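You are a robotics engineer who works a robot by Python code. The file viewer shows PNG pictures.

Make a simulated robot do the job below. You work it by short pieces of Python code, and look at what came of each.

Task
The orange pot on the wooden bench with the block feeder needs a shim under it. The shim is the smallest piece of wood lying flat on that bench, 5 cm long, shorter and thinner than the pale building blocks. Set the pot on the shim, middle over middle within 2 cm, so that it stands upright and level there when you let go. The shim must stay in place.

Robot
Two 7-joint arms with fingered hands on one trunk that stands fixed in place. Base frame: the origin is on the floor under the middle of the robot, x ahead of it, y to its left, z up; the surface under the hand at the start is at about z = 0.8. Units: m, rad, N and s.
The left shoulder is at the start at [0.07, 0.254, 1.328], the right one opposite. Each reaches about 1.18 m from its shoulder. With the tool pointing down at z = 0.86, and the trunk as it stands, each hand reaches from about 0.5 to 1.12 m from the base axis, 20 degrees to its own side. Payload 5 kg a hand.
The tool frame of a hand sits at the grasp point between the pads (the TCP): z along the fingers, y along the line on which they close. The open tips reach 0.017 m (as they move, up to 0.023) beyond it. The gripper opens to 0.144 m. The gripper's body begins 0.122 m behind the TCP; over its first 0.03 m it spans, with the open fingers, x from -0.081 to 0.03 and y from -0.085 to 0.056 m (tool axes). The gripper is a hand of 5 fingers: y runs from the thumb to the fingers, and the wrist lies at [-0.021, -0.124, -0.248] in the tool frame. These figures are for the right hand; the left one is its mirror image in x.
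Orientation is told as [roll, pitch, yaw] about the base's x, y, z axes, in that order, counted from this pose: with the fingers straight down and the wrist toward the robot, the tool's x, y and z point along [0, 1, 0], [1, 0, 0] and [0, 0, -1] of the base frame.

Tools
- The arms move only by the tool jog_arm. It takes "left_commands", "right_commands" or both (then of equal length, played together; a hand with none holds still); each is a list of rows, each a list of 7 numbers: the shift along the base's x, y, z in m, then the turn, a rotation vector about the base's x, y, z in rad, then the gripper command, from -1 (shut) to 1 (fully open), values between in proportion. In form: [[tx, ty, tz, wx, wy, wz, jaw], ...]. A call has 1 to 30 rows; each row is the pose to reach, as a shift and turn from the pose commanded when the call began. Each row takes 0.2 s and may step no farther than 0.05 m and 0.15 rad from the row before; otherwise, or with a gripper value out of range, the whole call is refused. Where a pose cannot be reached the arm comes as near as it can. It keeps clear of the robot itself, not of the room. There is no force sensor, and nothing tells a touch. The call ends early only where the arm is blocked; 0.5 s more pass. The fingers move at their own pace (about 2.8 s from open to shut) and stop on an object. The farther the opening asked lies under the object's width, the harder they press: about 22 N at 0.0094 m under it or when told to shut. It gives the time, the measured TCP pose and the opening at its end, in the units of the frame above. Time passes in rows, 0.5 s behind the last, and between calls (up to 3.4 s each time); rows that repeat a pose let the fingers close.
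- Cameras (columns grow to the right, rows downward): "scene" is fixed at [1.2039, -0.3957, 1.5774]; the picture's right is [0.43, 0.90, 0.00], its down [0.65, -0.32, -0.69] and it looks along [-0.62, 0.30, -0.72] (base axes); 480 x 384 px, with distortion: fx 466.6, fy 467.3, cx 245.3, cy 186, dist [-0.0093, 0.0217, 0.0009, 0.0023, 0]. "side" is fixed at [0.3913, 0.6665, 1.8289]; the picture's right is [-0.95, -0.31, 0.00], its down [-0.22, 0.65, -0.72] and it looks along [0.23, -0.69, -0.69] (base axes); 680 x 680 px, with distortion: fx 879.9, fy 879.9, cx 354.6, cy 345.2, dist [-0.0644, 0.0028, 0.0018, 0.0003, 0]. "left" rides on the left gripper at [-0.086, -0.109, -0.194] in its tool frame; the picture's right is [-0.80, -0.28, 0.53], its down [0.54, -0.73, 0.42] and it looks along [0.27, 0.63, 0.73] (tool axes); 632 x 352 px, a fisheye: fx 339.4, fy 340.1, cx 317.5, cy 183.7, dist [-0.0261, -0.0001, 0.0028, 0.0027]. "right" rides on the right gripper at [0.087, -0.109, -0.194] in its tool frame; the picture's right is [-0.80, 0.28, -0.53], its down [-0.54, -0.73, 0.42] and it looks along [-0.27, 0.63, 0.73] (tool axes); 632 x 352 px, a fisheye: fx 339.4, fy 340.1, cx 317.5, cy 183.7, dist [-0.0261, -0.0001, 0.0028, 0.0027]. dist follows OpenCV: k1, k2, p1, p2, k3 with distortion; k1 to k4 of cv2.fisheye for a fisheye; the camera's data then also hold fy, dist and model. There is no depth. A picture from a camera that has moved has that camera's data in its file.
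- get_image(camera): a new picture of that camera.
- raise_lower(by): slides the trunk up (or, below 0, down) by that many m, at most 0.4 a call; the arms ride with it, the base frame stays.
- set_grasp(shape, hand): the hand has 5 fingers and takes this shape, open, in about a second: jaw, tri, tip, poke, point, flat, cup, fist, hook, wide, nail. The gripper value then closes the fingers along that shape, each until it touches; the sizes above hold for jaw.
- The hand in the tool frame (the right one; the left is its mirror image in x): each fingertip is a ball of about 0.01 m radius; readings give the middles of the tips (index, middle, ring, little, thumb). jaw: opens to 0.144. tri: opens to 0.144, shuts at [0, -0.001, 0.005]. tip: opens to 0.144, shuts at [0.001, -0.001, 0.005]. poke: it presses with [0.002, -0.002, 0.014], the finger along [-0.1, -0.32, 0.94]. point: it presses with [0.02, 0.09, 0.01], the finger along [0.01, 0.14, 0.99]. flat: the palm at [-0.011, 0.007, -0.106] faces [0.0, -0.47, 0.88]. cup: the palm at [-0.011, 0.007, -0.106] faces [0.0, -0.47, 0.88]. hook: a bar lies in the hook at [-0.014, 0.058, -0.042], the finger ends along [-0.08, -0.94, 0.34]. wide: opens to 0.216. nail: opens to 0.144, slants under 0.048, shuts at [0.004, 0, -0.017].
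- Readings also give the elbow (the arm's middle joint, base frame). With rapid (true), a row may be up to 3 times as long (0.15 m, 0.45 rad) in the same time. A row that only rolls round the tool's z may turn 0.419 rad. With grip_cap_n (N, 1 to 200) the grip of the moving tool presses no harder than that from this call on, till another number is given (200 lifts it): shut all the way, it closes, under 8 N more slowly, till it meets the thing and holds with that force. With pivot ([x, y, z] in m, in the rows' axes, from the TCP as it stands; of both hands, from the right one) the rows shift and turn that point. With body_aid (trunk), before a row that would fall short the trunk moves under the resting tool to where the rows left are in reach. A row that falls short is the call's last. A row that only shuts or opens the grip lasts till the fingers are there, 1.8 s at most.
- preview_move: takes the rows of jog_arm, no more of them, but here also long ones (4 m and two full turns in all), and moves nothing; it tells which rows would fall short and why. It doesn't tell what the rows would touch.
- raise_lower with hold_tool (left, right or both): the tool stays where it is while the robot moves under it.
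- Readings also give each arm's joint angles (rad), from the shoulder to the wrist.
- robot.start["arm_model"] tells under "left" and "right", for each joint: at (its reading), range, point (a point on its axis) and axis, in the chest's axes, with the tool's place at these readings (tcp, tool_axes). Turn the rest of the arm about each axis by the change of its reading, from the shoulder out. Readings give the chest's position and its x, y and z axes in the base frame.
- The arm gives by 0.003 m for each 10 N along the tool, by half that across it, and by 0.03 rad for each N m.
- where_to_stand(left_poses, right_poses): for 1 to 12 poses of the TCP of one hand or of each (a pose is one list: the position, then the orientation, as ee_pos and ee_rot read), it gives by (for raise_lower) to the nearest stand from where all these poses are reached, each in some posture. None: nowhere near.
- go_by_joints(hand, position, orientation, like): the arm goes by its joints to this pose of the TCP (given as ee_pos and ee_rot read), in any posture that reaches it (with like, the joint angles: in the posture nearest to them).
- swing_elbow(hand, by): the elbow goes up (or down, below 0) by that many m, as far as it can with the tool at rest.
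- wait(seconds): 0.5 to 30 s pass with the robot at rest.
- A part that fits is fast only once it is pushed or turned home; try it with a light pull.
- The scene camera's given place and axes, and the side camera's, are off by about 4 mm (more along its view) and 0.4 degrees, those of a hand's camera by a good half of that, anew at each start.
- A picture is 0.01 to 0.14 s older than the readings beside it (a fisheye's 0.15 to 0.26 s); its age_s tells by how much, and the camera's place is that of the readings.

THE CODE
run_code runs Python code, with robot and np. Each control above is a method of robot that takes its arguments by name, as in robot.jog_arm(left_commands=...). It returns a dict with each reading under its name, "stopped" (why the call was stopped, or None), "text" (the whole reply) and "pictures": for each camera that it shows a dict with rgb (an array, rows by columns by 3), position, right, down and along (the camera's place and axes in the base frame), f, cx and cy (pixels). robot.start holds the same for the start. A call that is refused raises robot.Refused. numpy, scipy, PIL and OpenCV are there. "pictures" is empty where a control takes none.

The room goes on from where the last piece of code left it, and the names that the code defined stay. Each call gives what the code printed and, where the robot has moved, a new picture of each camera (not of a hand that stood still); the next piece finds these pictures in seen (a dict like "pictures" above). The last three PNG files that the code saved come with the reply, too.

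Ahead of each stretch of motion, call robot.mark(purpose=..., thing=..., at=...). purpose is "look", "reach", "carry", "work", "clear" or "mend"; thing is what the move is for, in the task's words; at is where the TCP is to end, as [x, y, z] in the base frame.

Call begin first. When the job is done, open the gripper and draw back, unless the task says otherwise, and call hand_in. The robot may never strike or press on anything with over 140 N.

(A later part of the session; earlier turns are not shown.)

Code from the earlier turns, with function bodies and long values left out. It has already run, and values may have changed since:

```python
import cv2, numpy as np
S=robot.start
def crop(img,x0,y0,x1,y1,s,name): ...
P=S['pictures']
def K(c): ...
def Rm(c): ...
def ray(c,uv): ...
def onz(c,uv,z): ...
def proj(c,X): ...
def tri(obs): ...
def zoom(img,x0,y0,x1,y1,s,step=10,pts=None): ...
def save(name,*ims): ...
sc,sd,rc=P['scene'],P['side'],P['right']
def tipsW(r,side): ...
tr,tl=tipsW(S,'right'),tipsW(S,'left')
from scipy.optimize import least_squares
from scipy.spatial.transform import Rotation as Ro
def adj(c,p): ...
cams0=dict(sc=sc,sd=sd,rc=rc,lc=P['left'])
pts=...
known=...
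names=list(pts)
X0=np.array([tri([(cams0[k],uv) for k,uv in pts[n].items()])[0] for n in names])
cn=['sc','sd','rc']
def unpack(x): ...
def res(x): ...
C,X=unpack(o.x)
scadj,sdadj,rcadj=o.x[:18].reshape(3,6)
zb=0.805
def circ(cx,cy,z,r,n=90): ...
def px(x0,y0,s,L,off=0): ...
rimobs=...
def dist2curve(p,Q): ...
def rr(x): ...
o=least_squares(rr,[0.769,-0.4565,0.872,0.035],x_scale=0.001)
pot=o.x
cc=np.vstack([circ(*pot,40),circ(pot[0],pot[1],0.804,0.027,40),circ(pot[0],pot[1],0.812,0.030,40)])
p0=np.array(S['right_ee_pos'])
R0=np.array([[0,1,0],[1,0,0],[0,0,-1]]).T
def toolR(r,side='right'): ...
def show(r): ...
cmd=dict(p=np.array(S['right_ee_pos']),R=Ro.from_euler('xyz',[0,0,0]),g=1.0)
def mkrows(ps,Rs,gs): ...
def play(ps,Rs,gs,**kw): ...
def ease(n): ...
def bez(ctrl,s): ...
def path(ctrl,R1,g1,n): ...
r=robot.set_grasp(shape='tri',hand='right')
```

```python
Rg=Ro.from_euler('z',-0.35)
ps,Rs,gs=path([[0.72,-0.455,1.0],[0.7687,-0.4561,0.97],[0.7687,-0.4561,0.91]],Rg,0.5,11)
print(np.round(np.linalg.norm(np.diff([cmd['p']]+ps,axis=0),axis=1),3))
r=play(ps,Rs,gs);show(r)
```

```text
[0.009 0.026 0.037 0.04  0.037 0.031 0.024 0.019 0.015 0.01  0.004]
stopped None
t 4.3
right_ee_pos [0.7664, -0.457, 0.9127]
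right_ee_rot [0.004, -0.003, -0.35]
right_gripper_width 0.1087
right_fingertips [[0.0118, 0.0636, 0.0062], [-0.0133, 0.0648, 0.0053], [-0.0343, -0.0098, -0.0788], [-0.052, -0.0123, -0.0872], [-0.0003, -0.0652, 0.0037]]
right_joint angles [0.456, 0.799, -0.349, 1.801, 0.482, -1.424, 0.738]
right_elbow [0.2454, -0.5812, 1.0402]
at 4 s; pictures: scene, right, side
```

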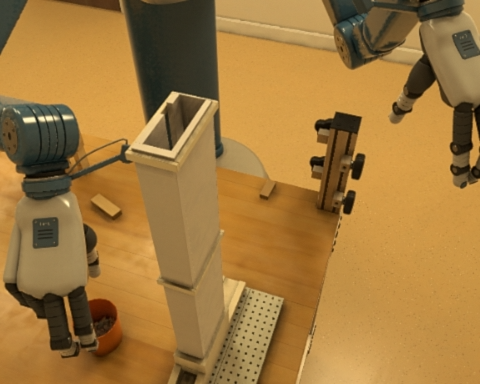

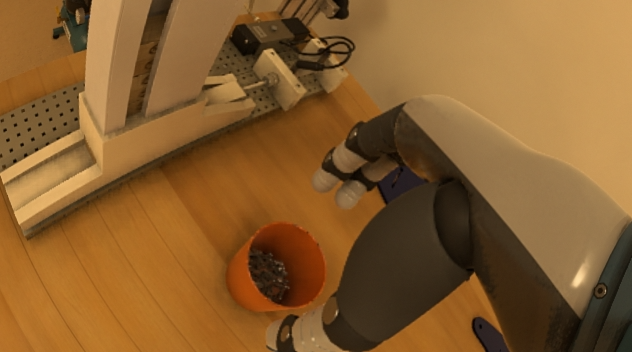

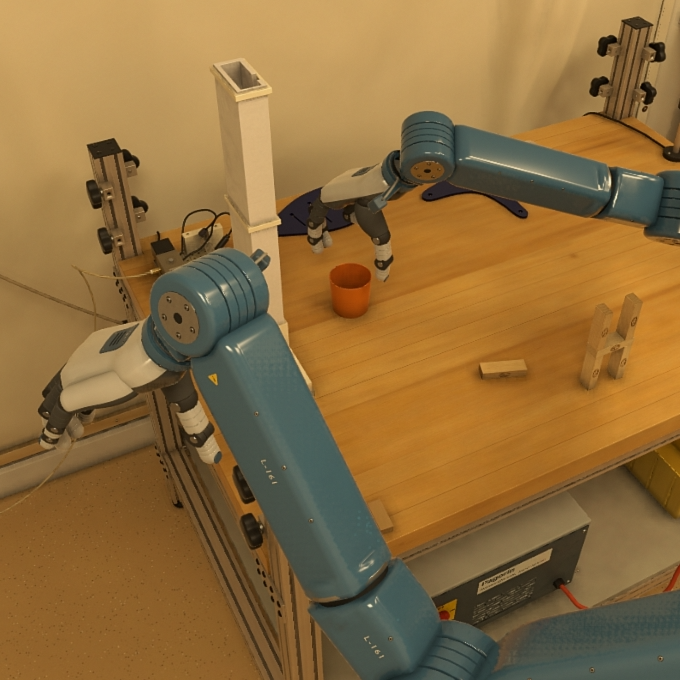

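```python
P1=dict(seen);r1=r
c1=adj(P1['right'],rcadj)
print(P1['right']['position'],P1['right']['age_s'])
cc=np.vstack([circ(*pot,60),circ(pot[0],pot[1],0.805,0.031,40)])
save('a.png',zoom(c1['rgb'],215,205,345,330,7,pts=proj(c1,cc)),zoom(c1['rgb'],295,140,385,220,7,pts=proj(c1,tipsW(r,'right'))))
t1=tipsW(r,'right')
save('b.png',zoom(seen['side']['rgb'],295,200,405,325,7,pts=proj(C['sd'],t1)),zoom(seen['scene']['rgb'],40,240,130,370,6,pts=proj(C['sc'],t1)))
```

```text
[ 0.6929 -0.3384  1.1061] 0.253
at 4 s; pictures: a.png, b.png
```

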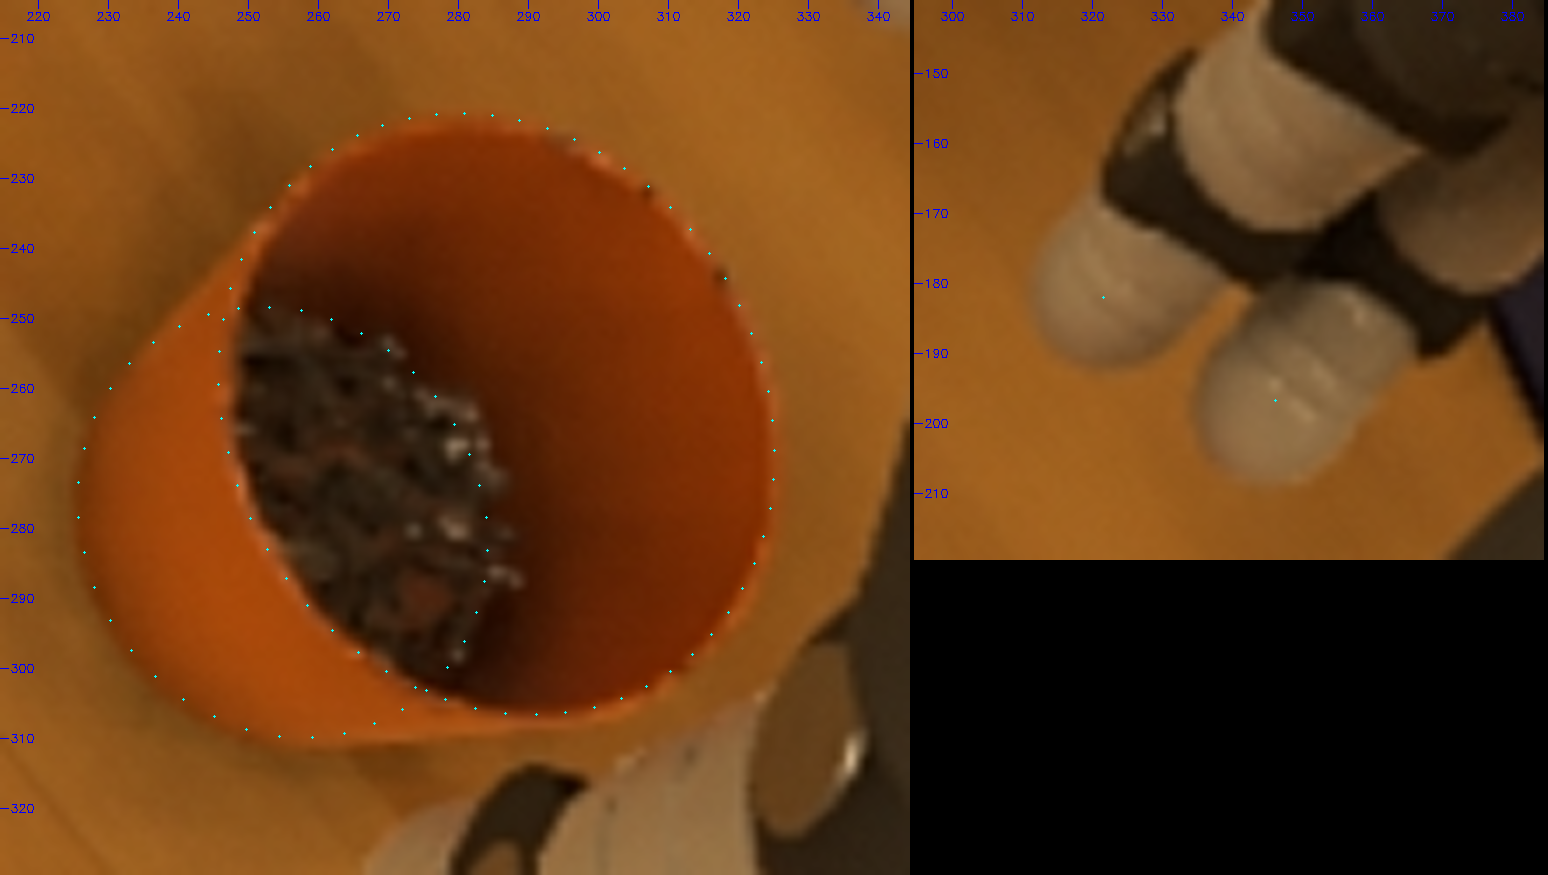

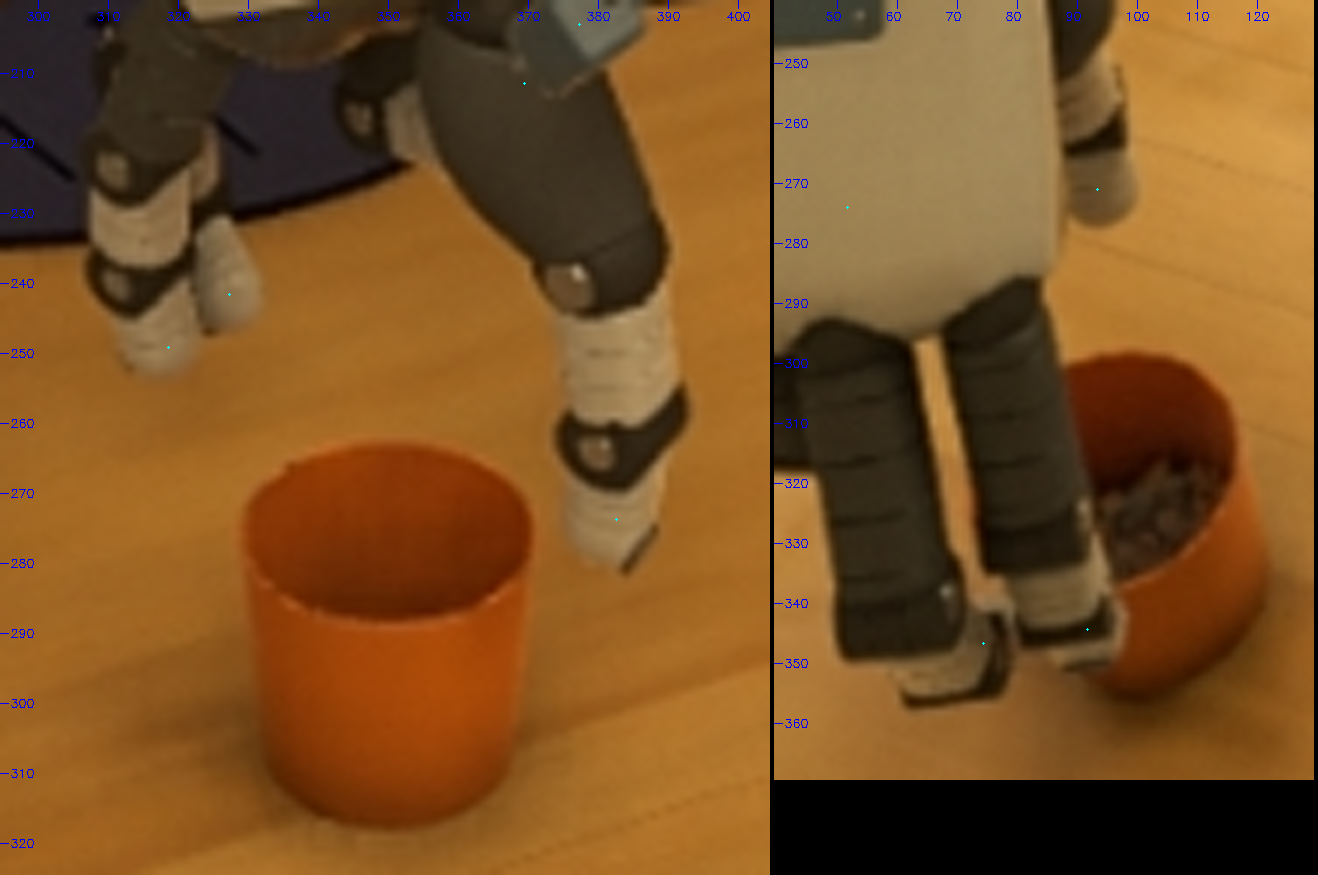

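```python
g=robot.get_image(camera='right');print(g['text'])
print(g['pictures']['right']['position'])
```

```text
taken
[ 0.6929 -0.3384  1.1061]
at 4 s; pictures: none, as the robot has not moved
```

```python
ps,Rs,gs=path([[0.7705,-0.4555,0.885],[0.7705,-0.4555,0.856]],Rg,0.3,6)
r=play(ps,Rs,gs);show(r)
P2=dict(r['pictures']);print(P2.keys())
```

```text
stopped None
t 6.0
right_ee_pos [0.769, -0.4547, 0.8578]
right_ee_rot [0.004, -0.001, -0.35]
right_gripper_width 0.0938
right_fingertips [[0.0123, 0.0556, 0.006], [-0.0126, 0.0559, 0.006], [-0.035, -0.0101, -0.0784], [-0.0524, -0.0104, -0.0876], [-0.0007, -0.0565, 0.0044]]
right_joint angles [0.407, 0.768, -0.368, 1.744, 0.431, -1.335, 0.744]
right_elbow [0.2368, -0.572, 1.0244]
dict_keys([])
at 6 s; pictures: scene, right, side
```

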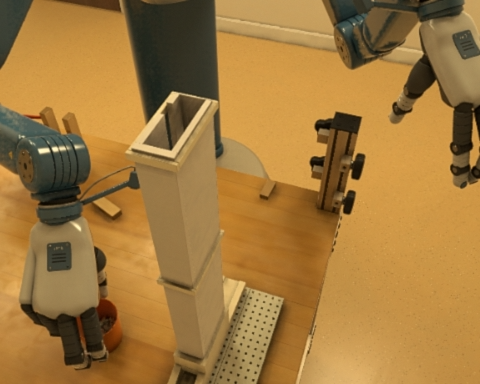

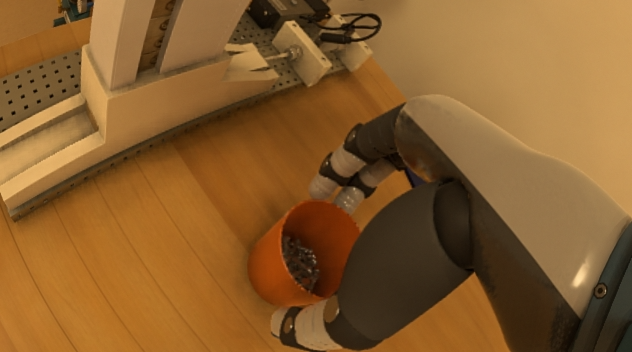

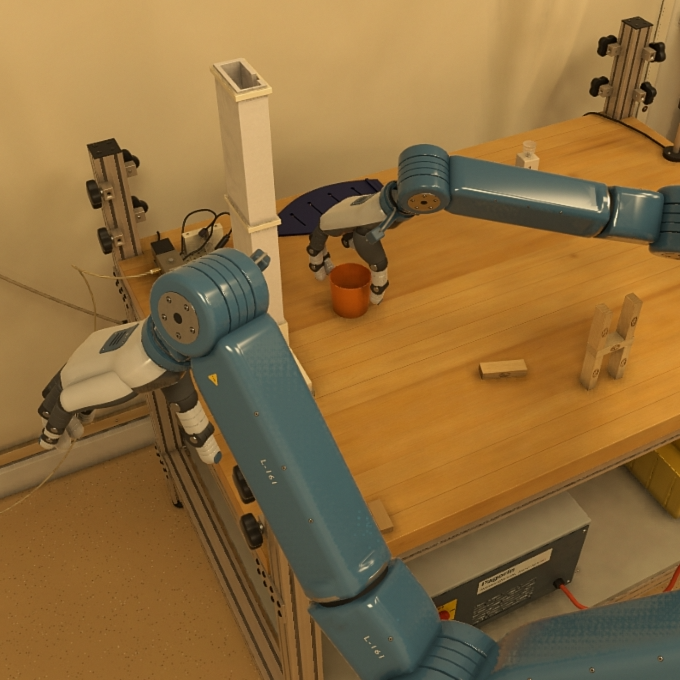

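```python
P2=dict(seen);r2=r
r=play([cmd['p']],[Rg],[-1.0],grip_cap_n=8);show(r)
r3=r
```

```text
stopped None
t 7.7
right_ee_pos [0.769, -0.4549, 0.858]
right_ee_rot [0.004, -0.003, -0.35]
right_gripper_width 0.0634
right_fingertips [[0.0117, 0.0401, 0.0062], [-0.0119, 0.0409, 0.0064], [-0.0346, -0.0089, -0.0808], [-0.0513, -0.0108, -0.0896], [-0.0004, -0.0459, 0.0037]]
right_joint angles [0.407, 0.768, -0.368, 1.744, 0.431, -1.335, 0.744]
right_elbow [0.2368, -0.572, 1.0244]
at 8 s; pictures: scene, right, side
```

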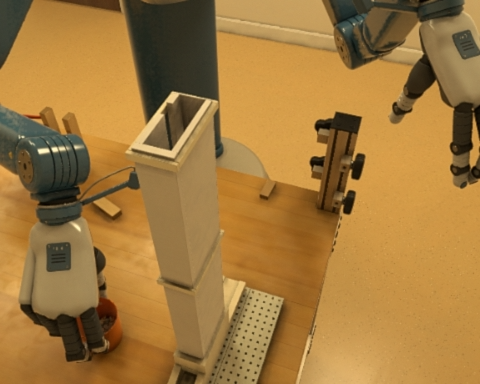

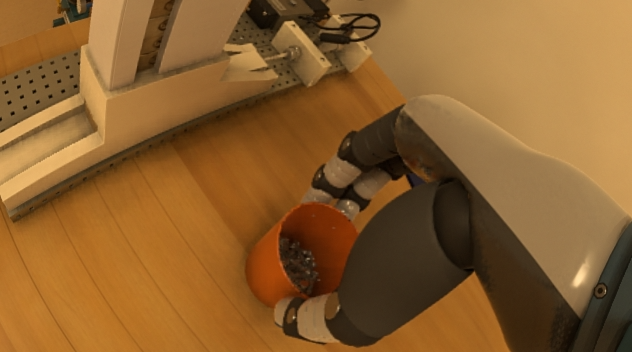

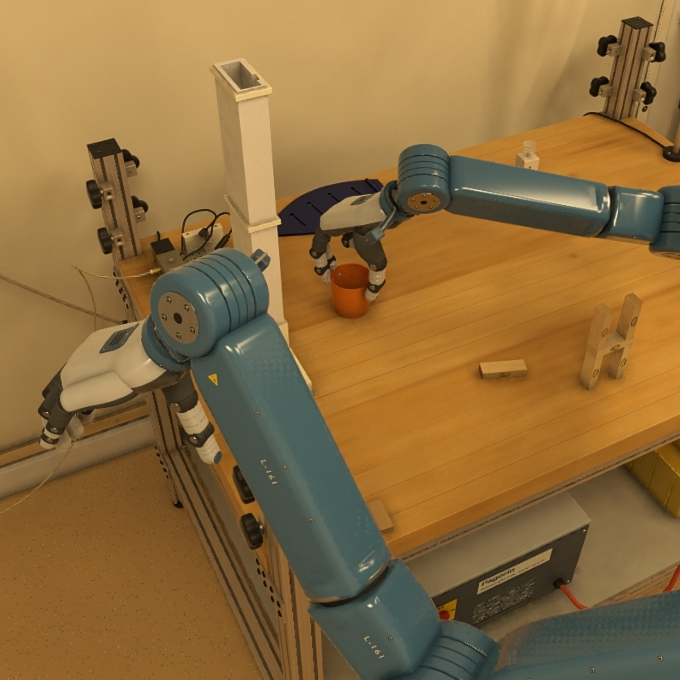

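```python
P3=dict(seen)
c2=adj(P2['right'],rcadj);c3=adj(P3['right'],rcadj)
cc=np.vstack([circ(*pot,60),circ(pot[0],pot[1],0.805,0.031,40)])
save('a.png',zoom(c2['rgb'],235,180,375,345,5,pts=proj(c2,cc)),zoom(c3['rgb'],235,180,375,345,5,pts=proj(c3,cc)))
save('b.png',zoom(P2['side']['rgb'],305,240,400,325,7,pts=proj(C['sd'],cc)),zoom(P3['side']['rgb'],305,240,400,325,7,pts=proj(C['sd'],cc)))
```

```text
at 8 s; pictures: a.png, b.png
```

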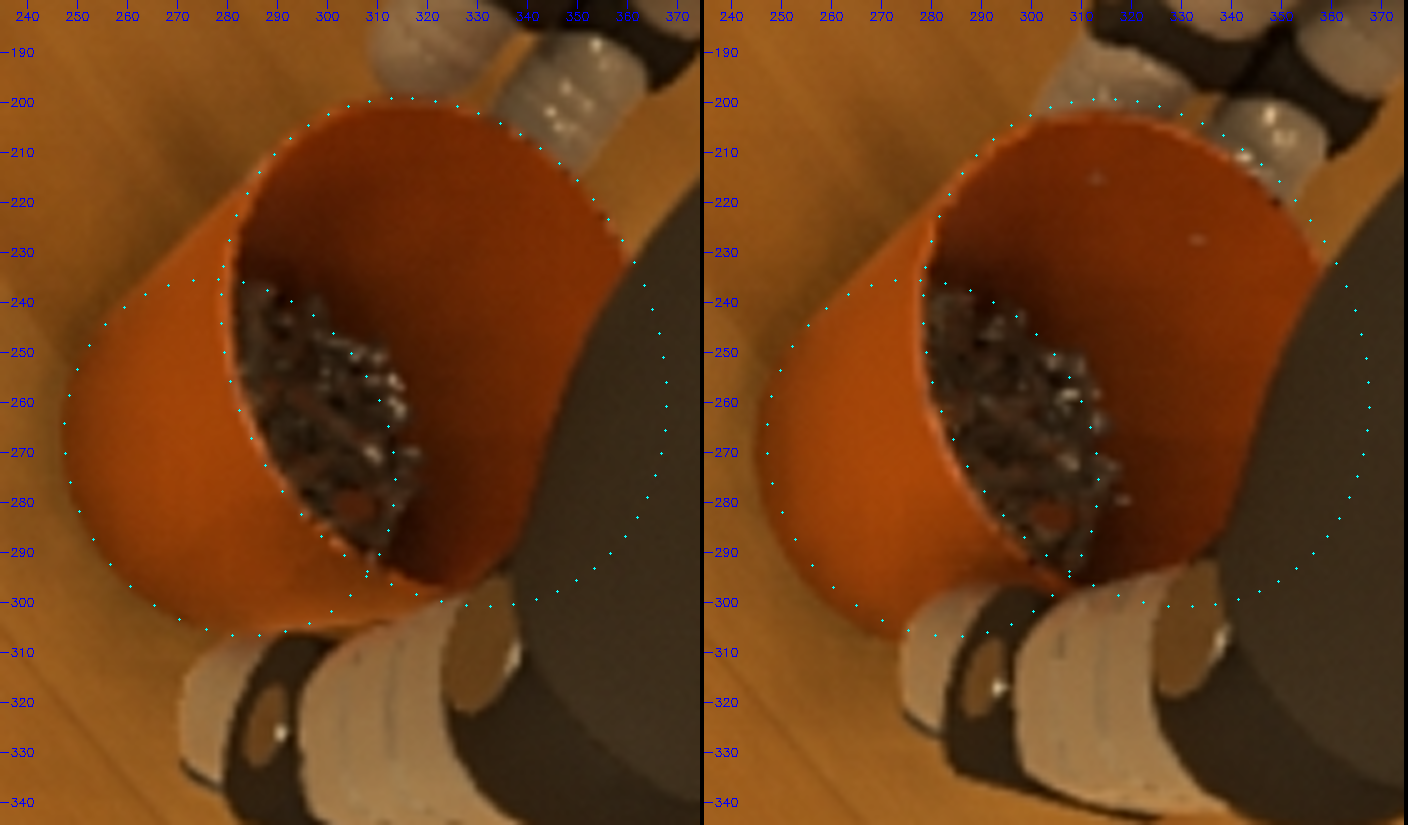

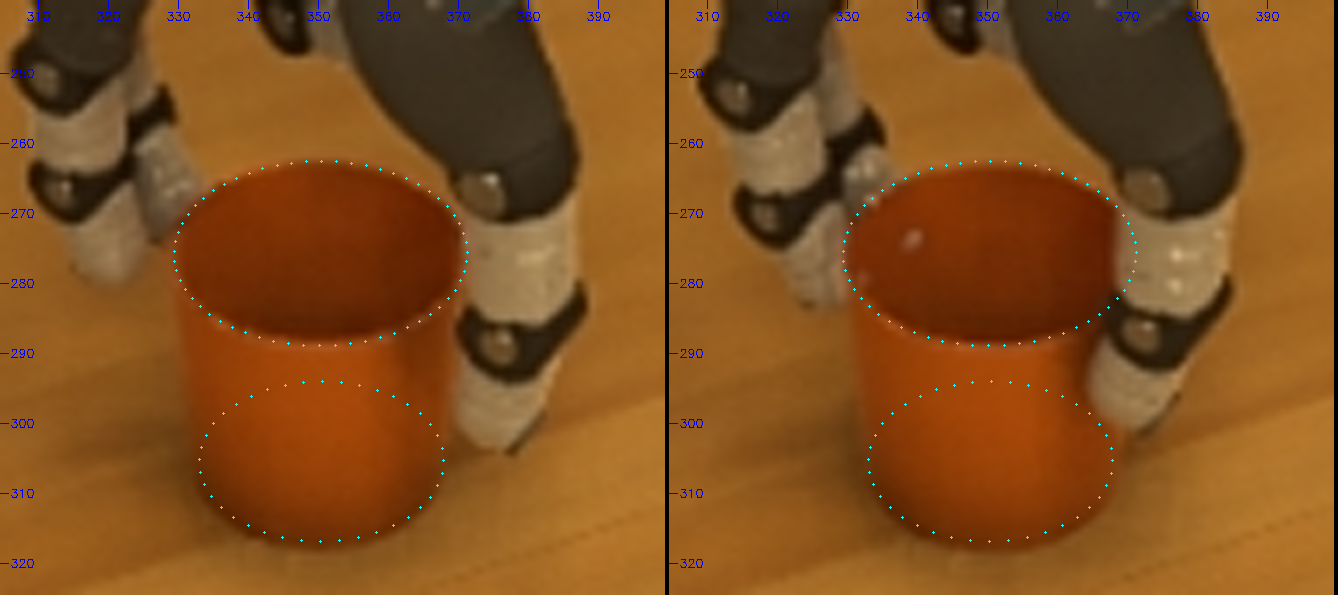

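```python
save('a.png',zoom(sd['rgb'],570,285,655,400,7),zoom(P3['scene']['rgb'],25,95,110,190,8),zoom(sc['rgb'],35,95,110,190,8))
AM=S['arm_model']['right']
CH=np.array(S['chest axes']).T; CP=np.array(S['chest position'])
def fk(q,dz=0):
    R=np.eye(3);t=np.zeros(3);pts=[];axs=[]
    for i in range(7):
        p=R@np.array(AM['point'][i])+t;a=R@np.array(AM['axis'][i]);a/=np.linalg.norm(a)
        pts.append(p);axs.append(a)
        Q=Ro.from_rotvec(a*(q[i]-AM['at'][i])).as_matrix()
        R=Q@R;t=Q@(t-p)+p
    tcp=R@np.array(AM['tcp'])+t;TR=R@np.array(AM['tool_axes']).T
    o=CP+[0,0,dz]
    return CH@tcp+o,CH@TR,np.array(pts)@CH.T+o,np.array(axs)@CH.T
for r_ in [S,r1,r2]:
    f=fk(r_['right_joint angles']);print(f[0],r_['right_ee_pos'],f[2][3],r_['right_elbow'],r_['chest position'])
def ik(q,p,Rt,dz=0,W=np.ones(7)):
    q=np.array(q,float)
    for it in range(30):
        x,R,pts,axs=fk(q,dz);e=np.r_[p-x,Ro.from_matrix(Rt@R.T).as_rotvec()]
        if np.linalg.norm(e)<1e-5:break
        J=np.vstack([np.cross(axs,x-pts).T,axs.T])*W;q+=W*(np.linalg.pinv(J)@e)
    return q
q=np.array(S['right_joint angles']);pa=np.array(S['right_ee_pos'])
for u in np.linspace(0,1,30): q=ik(q,bez([pa,[0.72,-0.455,1.0],[0.7687,-0.4561,0.97],[0.7687,-0.4561,0.91]],u),Ro.from_euler('z',-0.35*u).as_matrix()@R0)
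print(q,fk(q)[2][3],r1['right_joint angles'])
pv=robot.preview_move(right_commands=[[0,0,0.06,0,0,0,-1],[-0.183,0.418,0.012,0,0,0,-1]]);print({k:v for k,v in pv.items() if k!='pictures'})
```

```text
[ 0.562  -0.4448  1.0226] [0.5659, -0.4462, 1.0191] [ 0.0864 -0.6819  1.1343] [0.0883, -0.6805, 1.1368] [0.0075, -0.0031, 1.3266]
[ 0.763  -0.4551  0.917 ] [0.7664, -0.457, 0.9127] [ 0.2484 -0.5812  1.0408] [0.2454, -0.5812, 1.0402] [0.0062, -0.001, 1.3277]
[ 0.7654 -0.4529  0.8621] [0.769, -0.4547, 0.8578] [ 0.2381 -0.5702  1.0228] [0.2368, -0.572, 1.0244] [0.0062, -0.0009, 1.3277]
[ 0.4743  0.8006 -0.3756  1.7732  0.4872 -1.4113  0.7419] [ 0.2534 -0.5811  1.0438] [0.456, 0.799, -0.349, 1.801, 0.482, -1.424, 0.738]
{'stopped': None, 'text': 'every row is in reach\nright fingertips at the last pose, as now bent (base frame): [[0.627, -0.039, 0.863], [0.62, -0.062, 0.863], [0.564, -0.066, 0.95], [0.558, -0.081, 0.959], [0.542, -0.021, 0.865]]', 'every row is in reach': '', 'right fingertips at the last pose, as now bent (base frame)': [[0.627, -0.039, 0.863], [0.62, -0.062, 0.863], [0.564, -0.066, 0.95], [0.558, -0.081, 0.959], [0.542, -0.021, 0.865]]}
at 8 s; pictures: scene, side, a.png
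```

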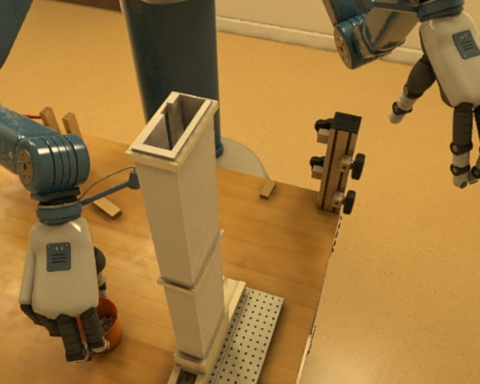

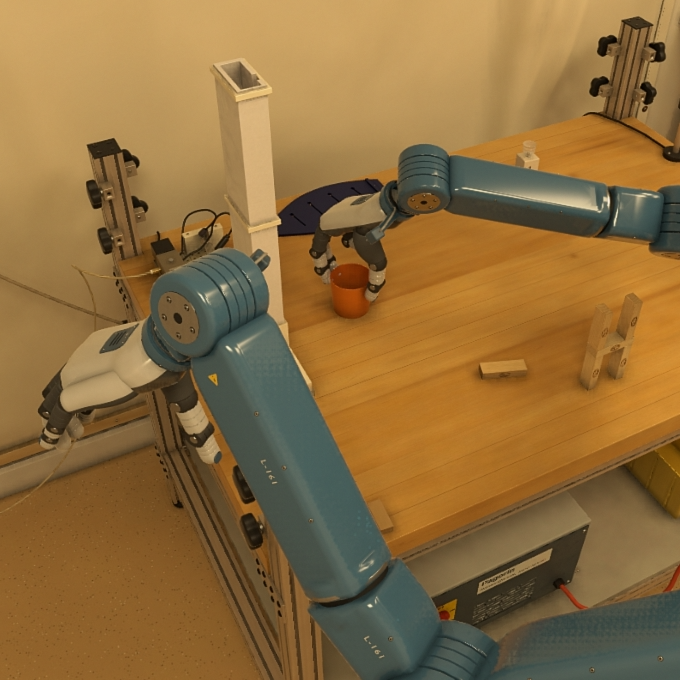

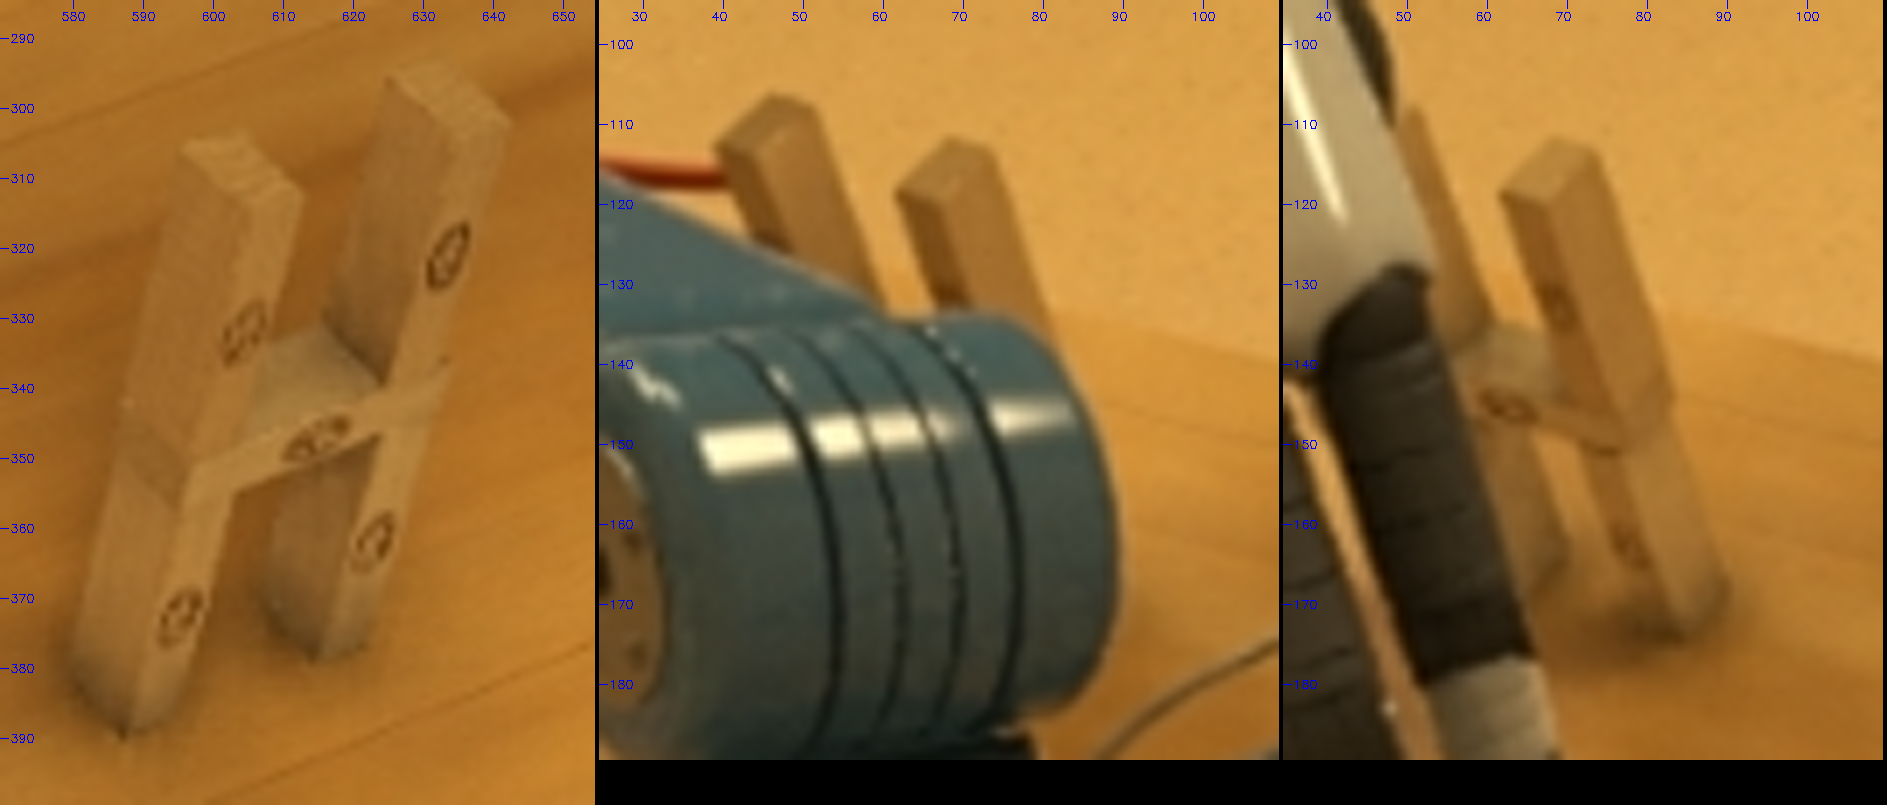

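```python
tw=[tri([(C['sc'],(68,115.5)),(C['sd'],(604.5,309))]),tri([(C['sc'],(45.5,110)),(C['sd'],(633.5,298.5))])];print(tw)
tw=[t[0] for t in tw]
def segd(p,a,b):
    t=np.clip((p-a)@(b-a)/((b-a)@(b-a)),0,1);return np.linalg.norm(a+t*(b-a)-p)
for dz in [0,0.06,0.10,0.15,0.2]:
  for yaw2 in [-0.35,-0.7]:
    q=np.array(r3['right_joint angles']);pa=fk(q,dz)[0];m=9
    for u in np.linspace(0,1,25):
        p=bez([pa,[0.72,-0.43,max(pa[2],0.96)],[0.6,-0.25,0.95],[0.586,-0.037,0.95],[0.586,-0.037,0.87]],u)
        q=ik(q,p,Ro.from_euler('z',-0.35+(yaw2+0.35)*u).as_matrix()@R0,dz)
        pts_=fk(q,dz)[2]
        d=min(segd(t,pts_[i],pts_[i+1]) for t in tw for i in range(1,6))
        if d<m: m=d;um=u
    print(dz,yaw2,'min axis dist',round(m,3),round(um,2),'elbow',pts_[3],'q',q)
```

```text
[(array([ 0.3458, -0.389 ,  0.9675]), [np.float64(0.0001680893826522707), np.float64(0.00016808938265235076)]), (array([ 0.3062, -0.4281,  0.9675]), [np.float64(0.00011092214908913239), np.float64(0.00011092214908923515)])]
0 -0.35 min axis dist 0.004 0.67 elbow [ 0.2921 -0.365   0.928 ] q [ 0.4587  0.2981 -0.9145  2.1164 -0.0742 -1.9522  1.2045]
0 -0.7 min axis dist 0.005 0.58 elbow [ 0.3006 -0.3173  0.9224] q [ 0.4696  0.1945 -0.9139  2.0285 -0.1959 -2.1522  1.4242]
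0.06 -0.35 min axis dist 0.051 0.71 elbow [ 0.2515 -0.3621  0.9673] q [ 0.3578  0.2909 -0.8978  2.0413 -0.1551 -1.821   1.1906]
0.06 -0.7 min axis dist 0.049 0.62 elbow [ 0.2597 -0.3138  0.9613] q [ 0.3694  0.1859 -0.8925  1.9556 -0.2735 -2.0202  1.4179]
0.1 -0.35 min axis dist 0.085 0.67 elbow [ 0.2272 -0.3579  0.9967] q [ 0.2989  0.2812 -0.8834  1.9822 -0.202  -1.7318  1.187 ]
0.1 -0.7 min axis dist 0.083 0.62 elbow [ 0.235  -0.3093  0.9906] q [ 0.3107  0.1755 -0.8745  1.8976 -0.3184 -1.9302  1.4195]
0.15 -0.35 min axis dist 0.125 0.67 elbow [ 0.2033 -0.3529  1.0376] q [ 0.2428  0.2695 -0.872   1.8982 -0.248  -1.622   1.1977]
0.15 -0.7 min axis dist 0.124 0.62 elbow [ 0.2112 -0.3044  1.0318] q [ 0.2555  0.1643 -0.8594  1.8149 -0.3579 -1.8207  1.4384]
0.2 -0.35 min axis dist 0.164 0.67 elbow [ 0.184  -0.345   1.0806] q [ 0.1977  0.2518 -0.859   1.8032 -0.2907 -1.5125  1.2137]
0.2 -0.7 min axis dist 0.164 0.62 elbow [ 0.1921 -0.297   1.0755] q [ 0.2116  0.1475 -0.8428  1.7205 -0.3942 -1.7114  1.4625]
at 8 s; pictures: none, as the robot has not moved
```

```python
robot.mark(purpose='carry',thing='the orange pot onto the shim',at=[0.587,-0.037,0.868])
r=robot.raise_lower(by=0.2);show(r);print(r['chest position'])
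cmd['p']=cmd['p']+[0,0,0.2];r4=r
g=robot.get_image(camera='right');P4r=g['pictures']['right']
save('a.png',zoom(c3['rgb'],235,180,375,345,5),zoom(P4r['rgb'],235,180,375,345,5))
```

```text
stopped None
t 10.7
right_ee_pos [0.7699, -0.4541, 1.0561]
right_ee_rot [0.004, -0.001, -0.35]
right_gripper_width 0.0617
right_fingertips [[0.0134, 0.0389, 0.0065], [-0.0123, 0.0399, 0.006], [-0.0353, -0.006, -0.0933], [-0.0531, -0.0072, -0.0998], [-0.0004, -0.0459, 0.0037]]
right_joint angles [0.407, 0.77, -0.368, 1.747, 0.431, -1.337, 0.747]
right_elbow [0.2353, -0.5707, 1.2255]
[0.0086, -0.0035, 1.5254]
at 11 s; pictures: scene, right, left, side, a.png
```

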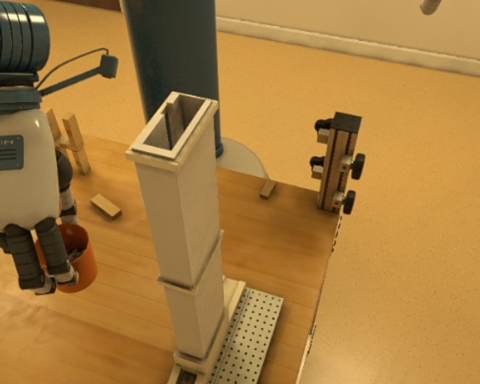

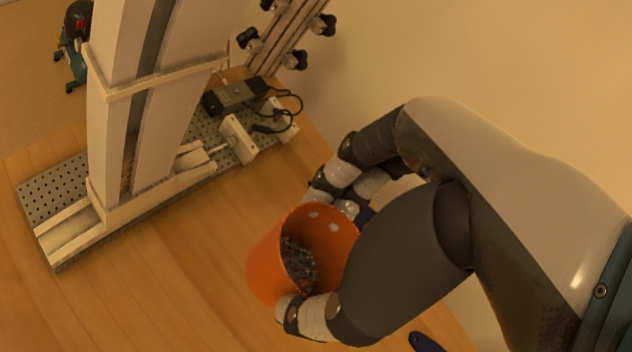

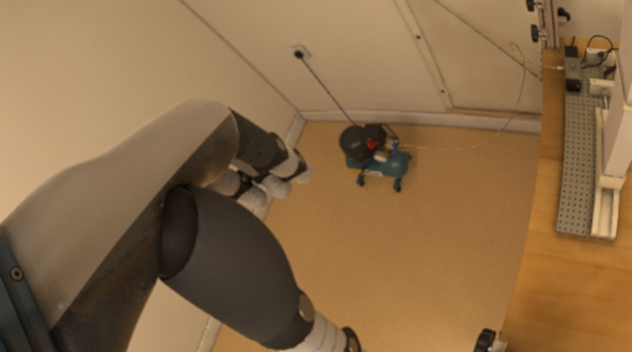

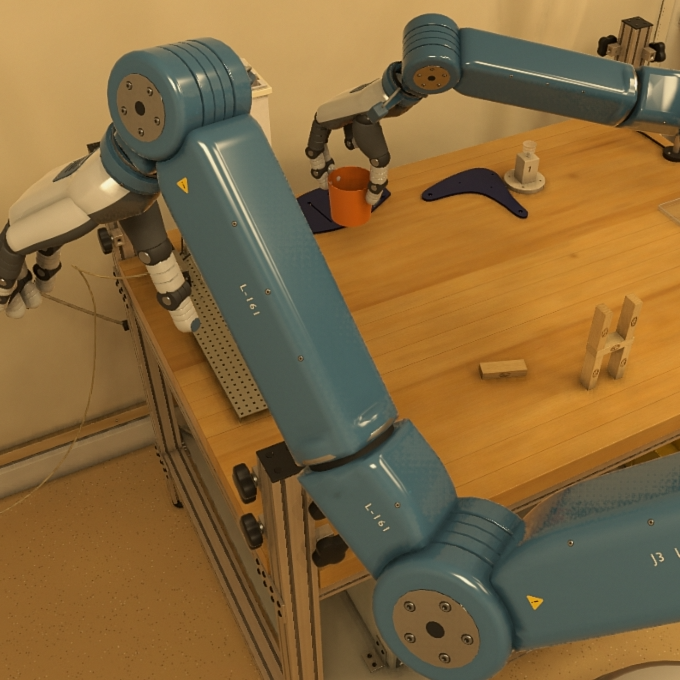

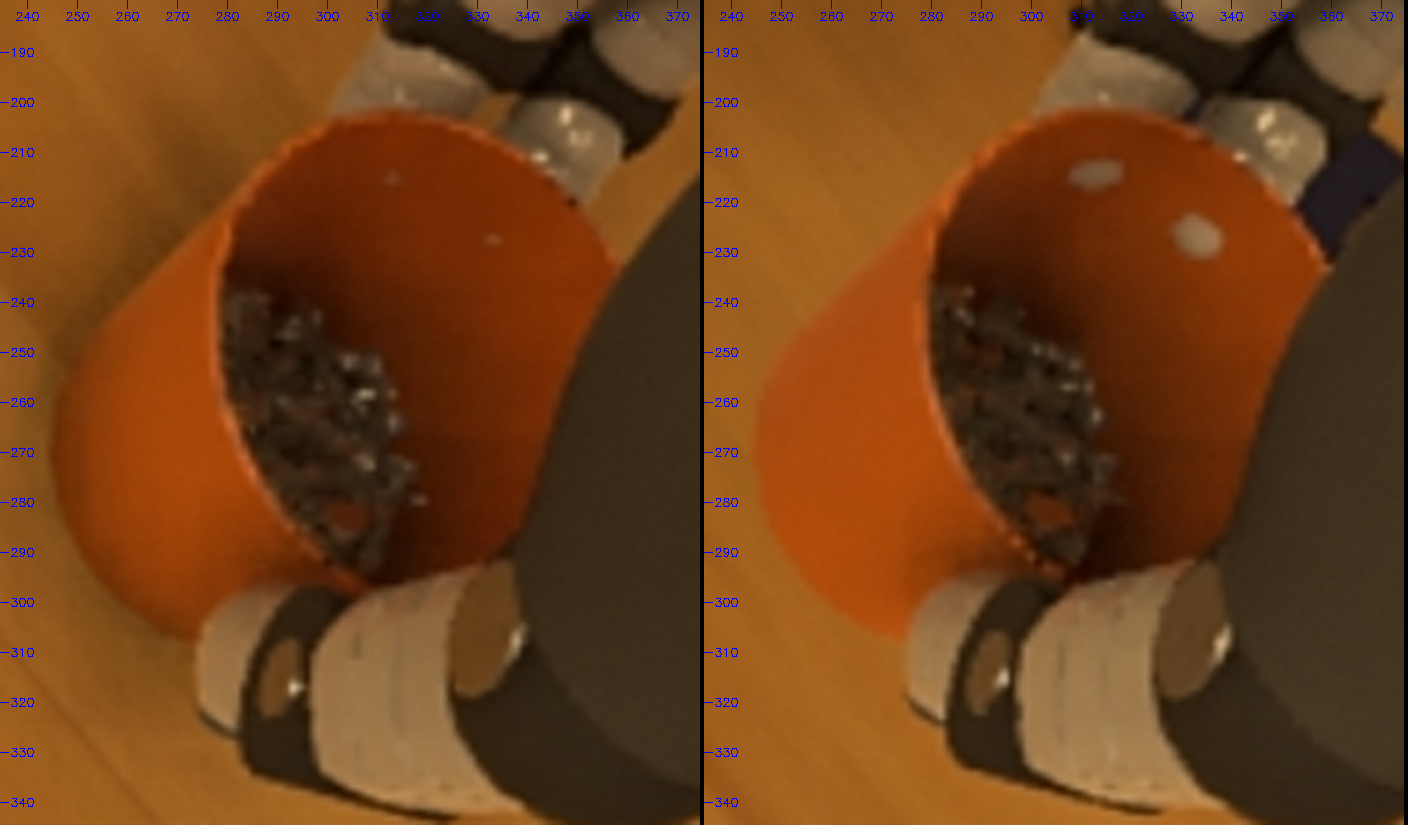

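```python
P4=dict(seen)
shim=np.array([0.586,-0.0369,0.8138]);al=np.deg2rad(-49.6);ul=np.array([np.cos(al),np.sin(al),0]);uw=np.array([-ul[1],ul[0],0])
def shimc(s=shim,ul=ul,uw=uw): return np.array([s+a*0.025*ul+b*0.01*uw for a,b in [(1,1),(1,-1),(-1,-1),(-1,1)]])
Rt4=toolR(r4);camT=Rt4.T@(P4r['position']-r4['right_ee_pos']);camR=Rt4.T@Rm(P4r)
def camat(p,Rt):
    d=dict(P4r);d['position']=p+Rt@camT;d['right'],d['down'],d['along']=(Rt@camR).T;return adj(d,rcadj)
Rp=Ro.from_euler('z',-0.7)
img=P4r['rgb'].copy()
for col,h in [((255,0,0),[0.587,-0.075,0.925]),((0,255,0),[0.592,-0.085,0.91]),((0,0,255),[0.59,-0.065,0.93])]:
    uv=proj(camat(np.array(h),Rp.as_matrix()@R0),shimc());cv2.polylines(img,[np.int32(np.round(uv))],True,col,1)
save('a.png',cv2.resize(img,None,fx=2,fy=2))
hov=np.array([0.592,-0.085,0.915])
ps,Rs,gs=path([[0.68,-0.41,1.05],[0.60,-0.22,0.99],hov],Rp,-1,18)
print(np.round(np.linalg.norm(np.diff([cmd['p']]+ps,axis=0),axis=1),3))
q=np.array(r4['right_joint angles'])
fc=np.array([[0.815,-0.288],[0.85,-0.25],[0.885,-0.36]])
for p,R in zip(ps,Rs):
    Rt=R.as_matrix()@R0;q=ik(q,p,Rt,0.2);pts_=fk(q,0.2)[2]
    hp=np.array([p+Rt@np.array(v) for v in [[0.034,0.07,0],[0.034,0.07,-0.08],[0.1,-0.1,-0.19],[0.04,0,0]]])
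    print(p,round(min(segd(t,pts_[i],pts_[i+1]) for t in tw for i in range(1,6)),3),round(np.min(np.linalg.norm(hp[:,None,:2]-fc[None],axis=2)),3))
print(robot.preview_move(right_commands=mkrows(ps,Rs,gs))['text'])
```

```text
[0.002 0.007 0.012 0.017 0.023 0.028 0.034 0.038 0.041 0.043 0.042 0.04
 0.036 0.03  0.024 0.018 0.011 0.004]
[ 0.7684 -0.4544  1.0559] 0.289 0.095
[ 0.7623 -0.451   1.0553] 0.287 0.095
[ 0.7525 -0.4445  1.0541] 0.284 0.096
[ 0.7393 -0.4339  1.0517] 0.279 0.097
[ 0.7234 -0.4184  1.0478] 0.27 0.1
[ 0.7056 -0.3974  1.042 ] 0.257 0.108
[ 0.6868 -0.3708  1.0339] 0.241 0.098
[ 0.668  -0.3392  1.0237] 0.221 0.088
[ 0.6503 -0.3038  1.0114] 0.201 0.09
[ 0.6345 -0.2664  0.9975] 0.184 0.104
[ 0.6211 -0.229   0.9828] 0.171 0.127
[ 0.6105 -0.1934  0.9678] 0.165 0.152
[ 0.6028 -0.1615  0.9535] 0.165 0.176
[ 0.5977 -0.1343  0.9406] 0.169 0.197
[ 0.5946 -0.1128  0.9299] 0.174 0.214
[ 0.5929 -0.0974  0.9217] 0.178 0.226
[ 0.5922 -0.0881  0.9167] 0.181 0.232
[ 0.592 -0.085  0.915] 0.182 0.234
every row is in reach
right fingertips at the last pose, as now bent (base frame): [[0.629, -0.099, 0.91], [0.613, -0.119, 0.91], [0.562, -0.106, 1.009], [0.551, -0.12, 1.016], [0.555, -0.054, 0.912]]
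at 11 s; pictures: scene, side, a.png
```

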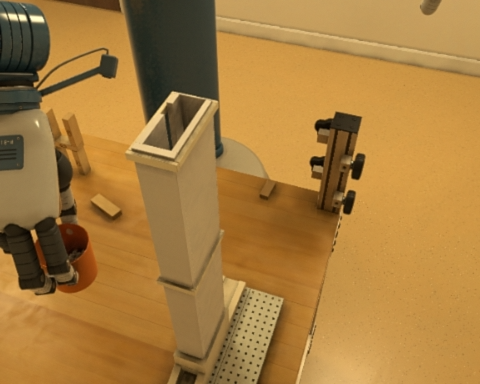

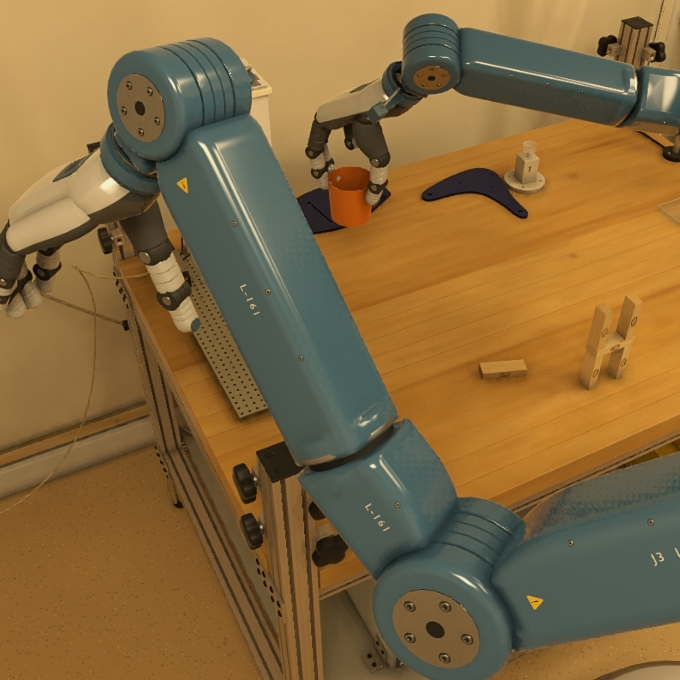

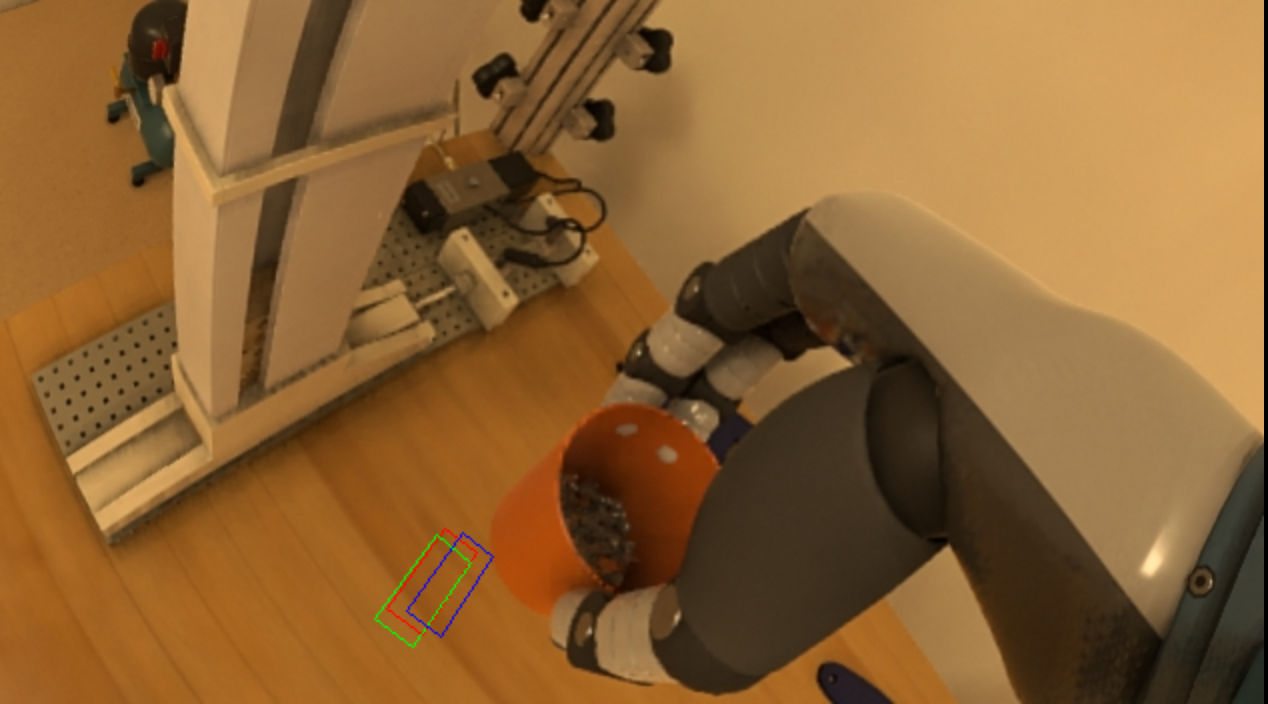

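```python
hov=np.array([0.590,-0.076,0.915])
ps,Rs,gs=path([[0.68,-0.41,1.05],[0.60,-0.22,0.99],hov],Rp,-1,19)
r=play(ps,Rs,gs);show(r);r5=r
```

```text
stopped None
t 14.7
right_ee_pos [0.5878, -0.0747, 0.9179]
right_ee_rot [-0.004, 0.003, -0.694]
right_gripper_width 0.0613
right_fingertips [[0.0134, 0.0389, 0.0065], [-0.0123, 0.0399, 0.006], [-0.0353, -0.006, -0.0933], [-0.0531, -0.0072, -0.0998], [-0.0004, -0.0459, 0.0037]]
right_joint angles [0.222, 0.22, -0.813, 1.866, -0.344, -1.794, 1.401]
right_elbow [0.1924, -0.3327, 1.0831]
at 15 s; pictures: scene, right, side
```

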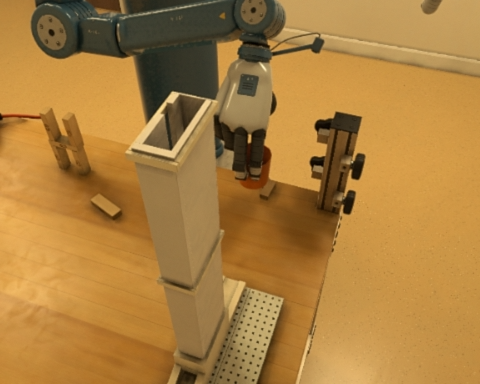

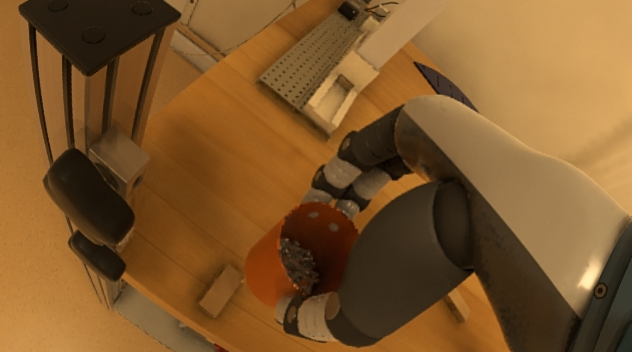

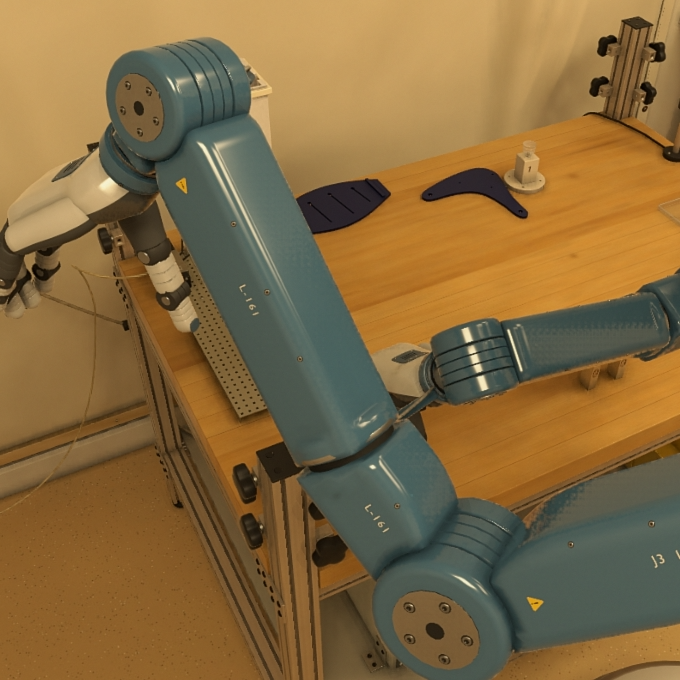

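```python
P5=dict(seen)
ims=[robot.get_image(camera='right')['pictures']['right'] for i in range(3)]
c5=adj(ims[-1],rcadj);c5['rgb']=np.uint8(np.mean([i['rgb'] for i in ims],0))
print(ims[-1]['position'],P5['right']['position'])
save('a.png',zoom(c5['rgb'],185,255,255,330,11,pts=proj(c5,np.vstack([shimc(),shimc()-[0,0,0.01]]))),zoom(c5['rgb'],235,190,375,320,6))
save('b.png',zoom(P5['scene']['rgb'],220,130,300,210,10,pts=proj(C['sc'],np.vstack([shimc(),tipsW(r5,'right')[[0,1,4]]]))))
```

```text
[0.5606 0.0617 1.1116] [0.5605 0.0617 1.1115]
at 15 s; pictures: a.png, b.png
```

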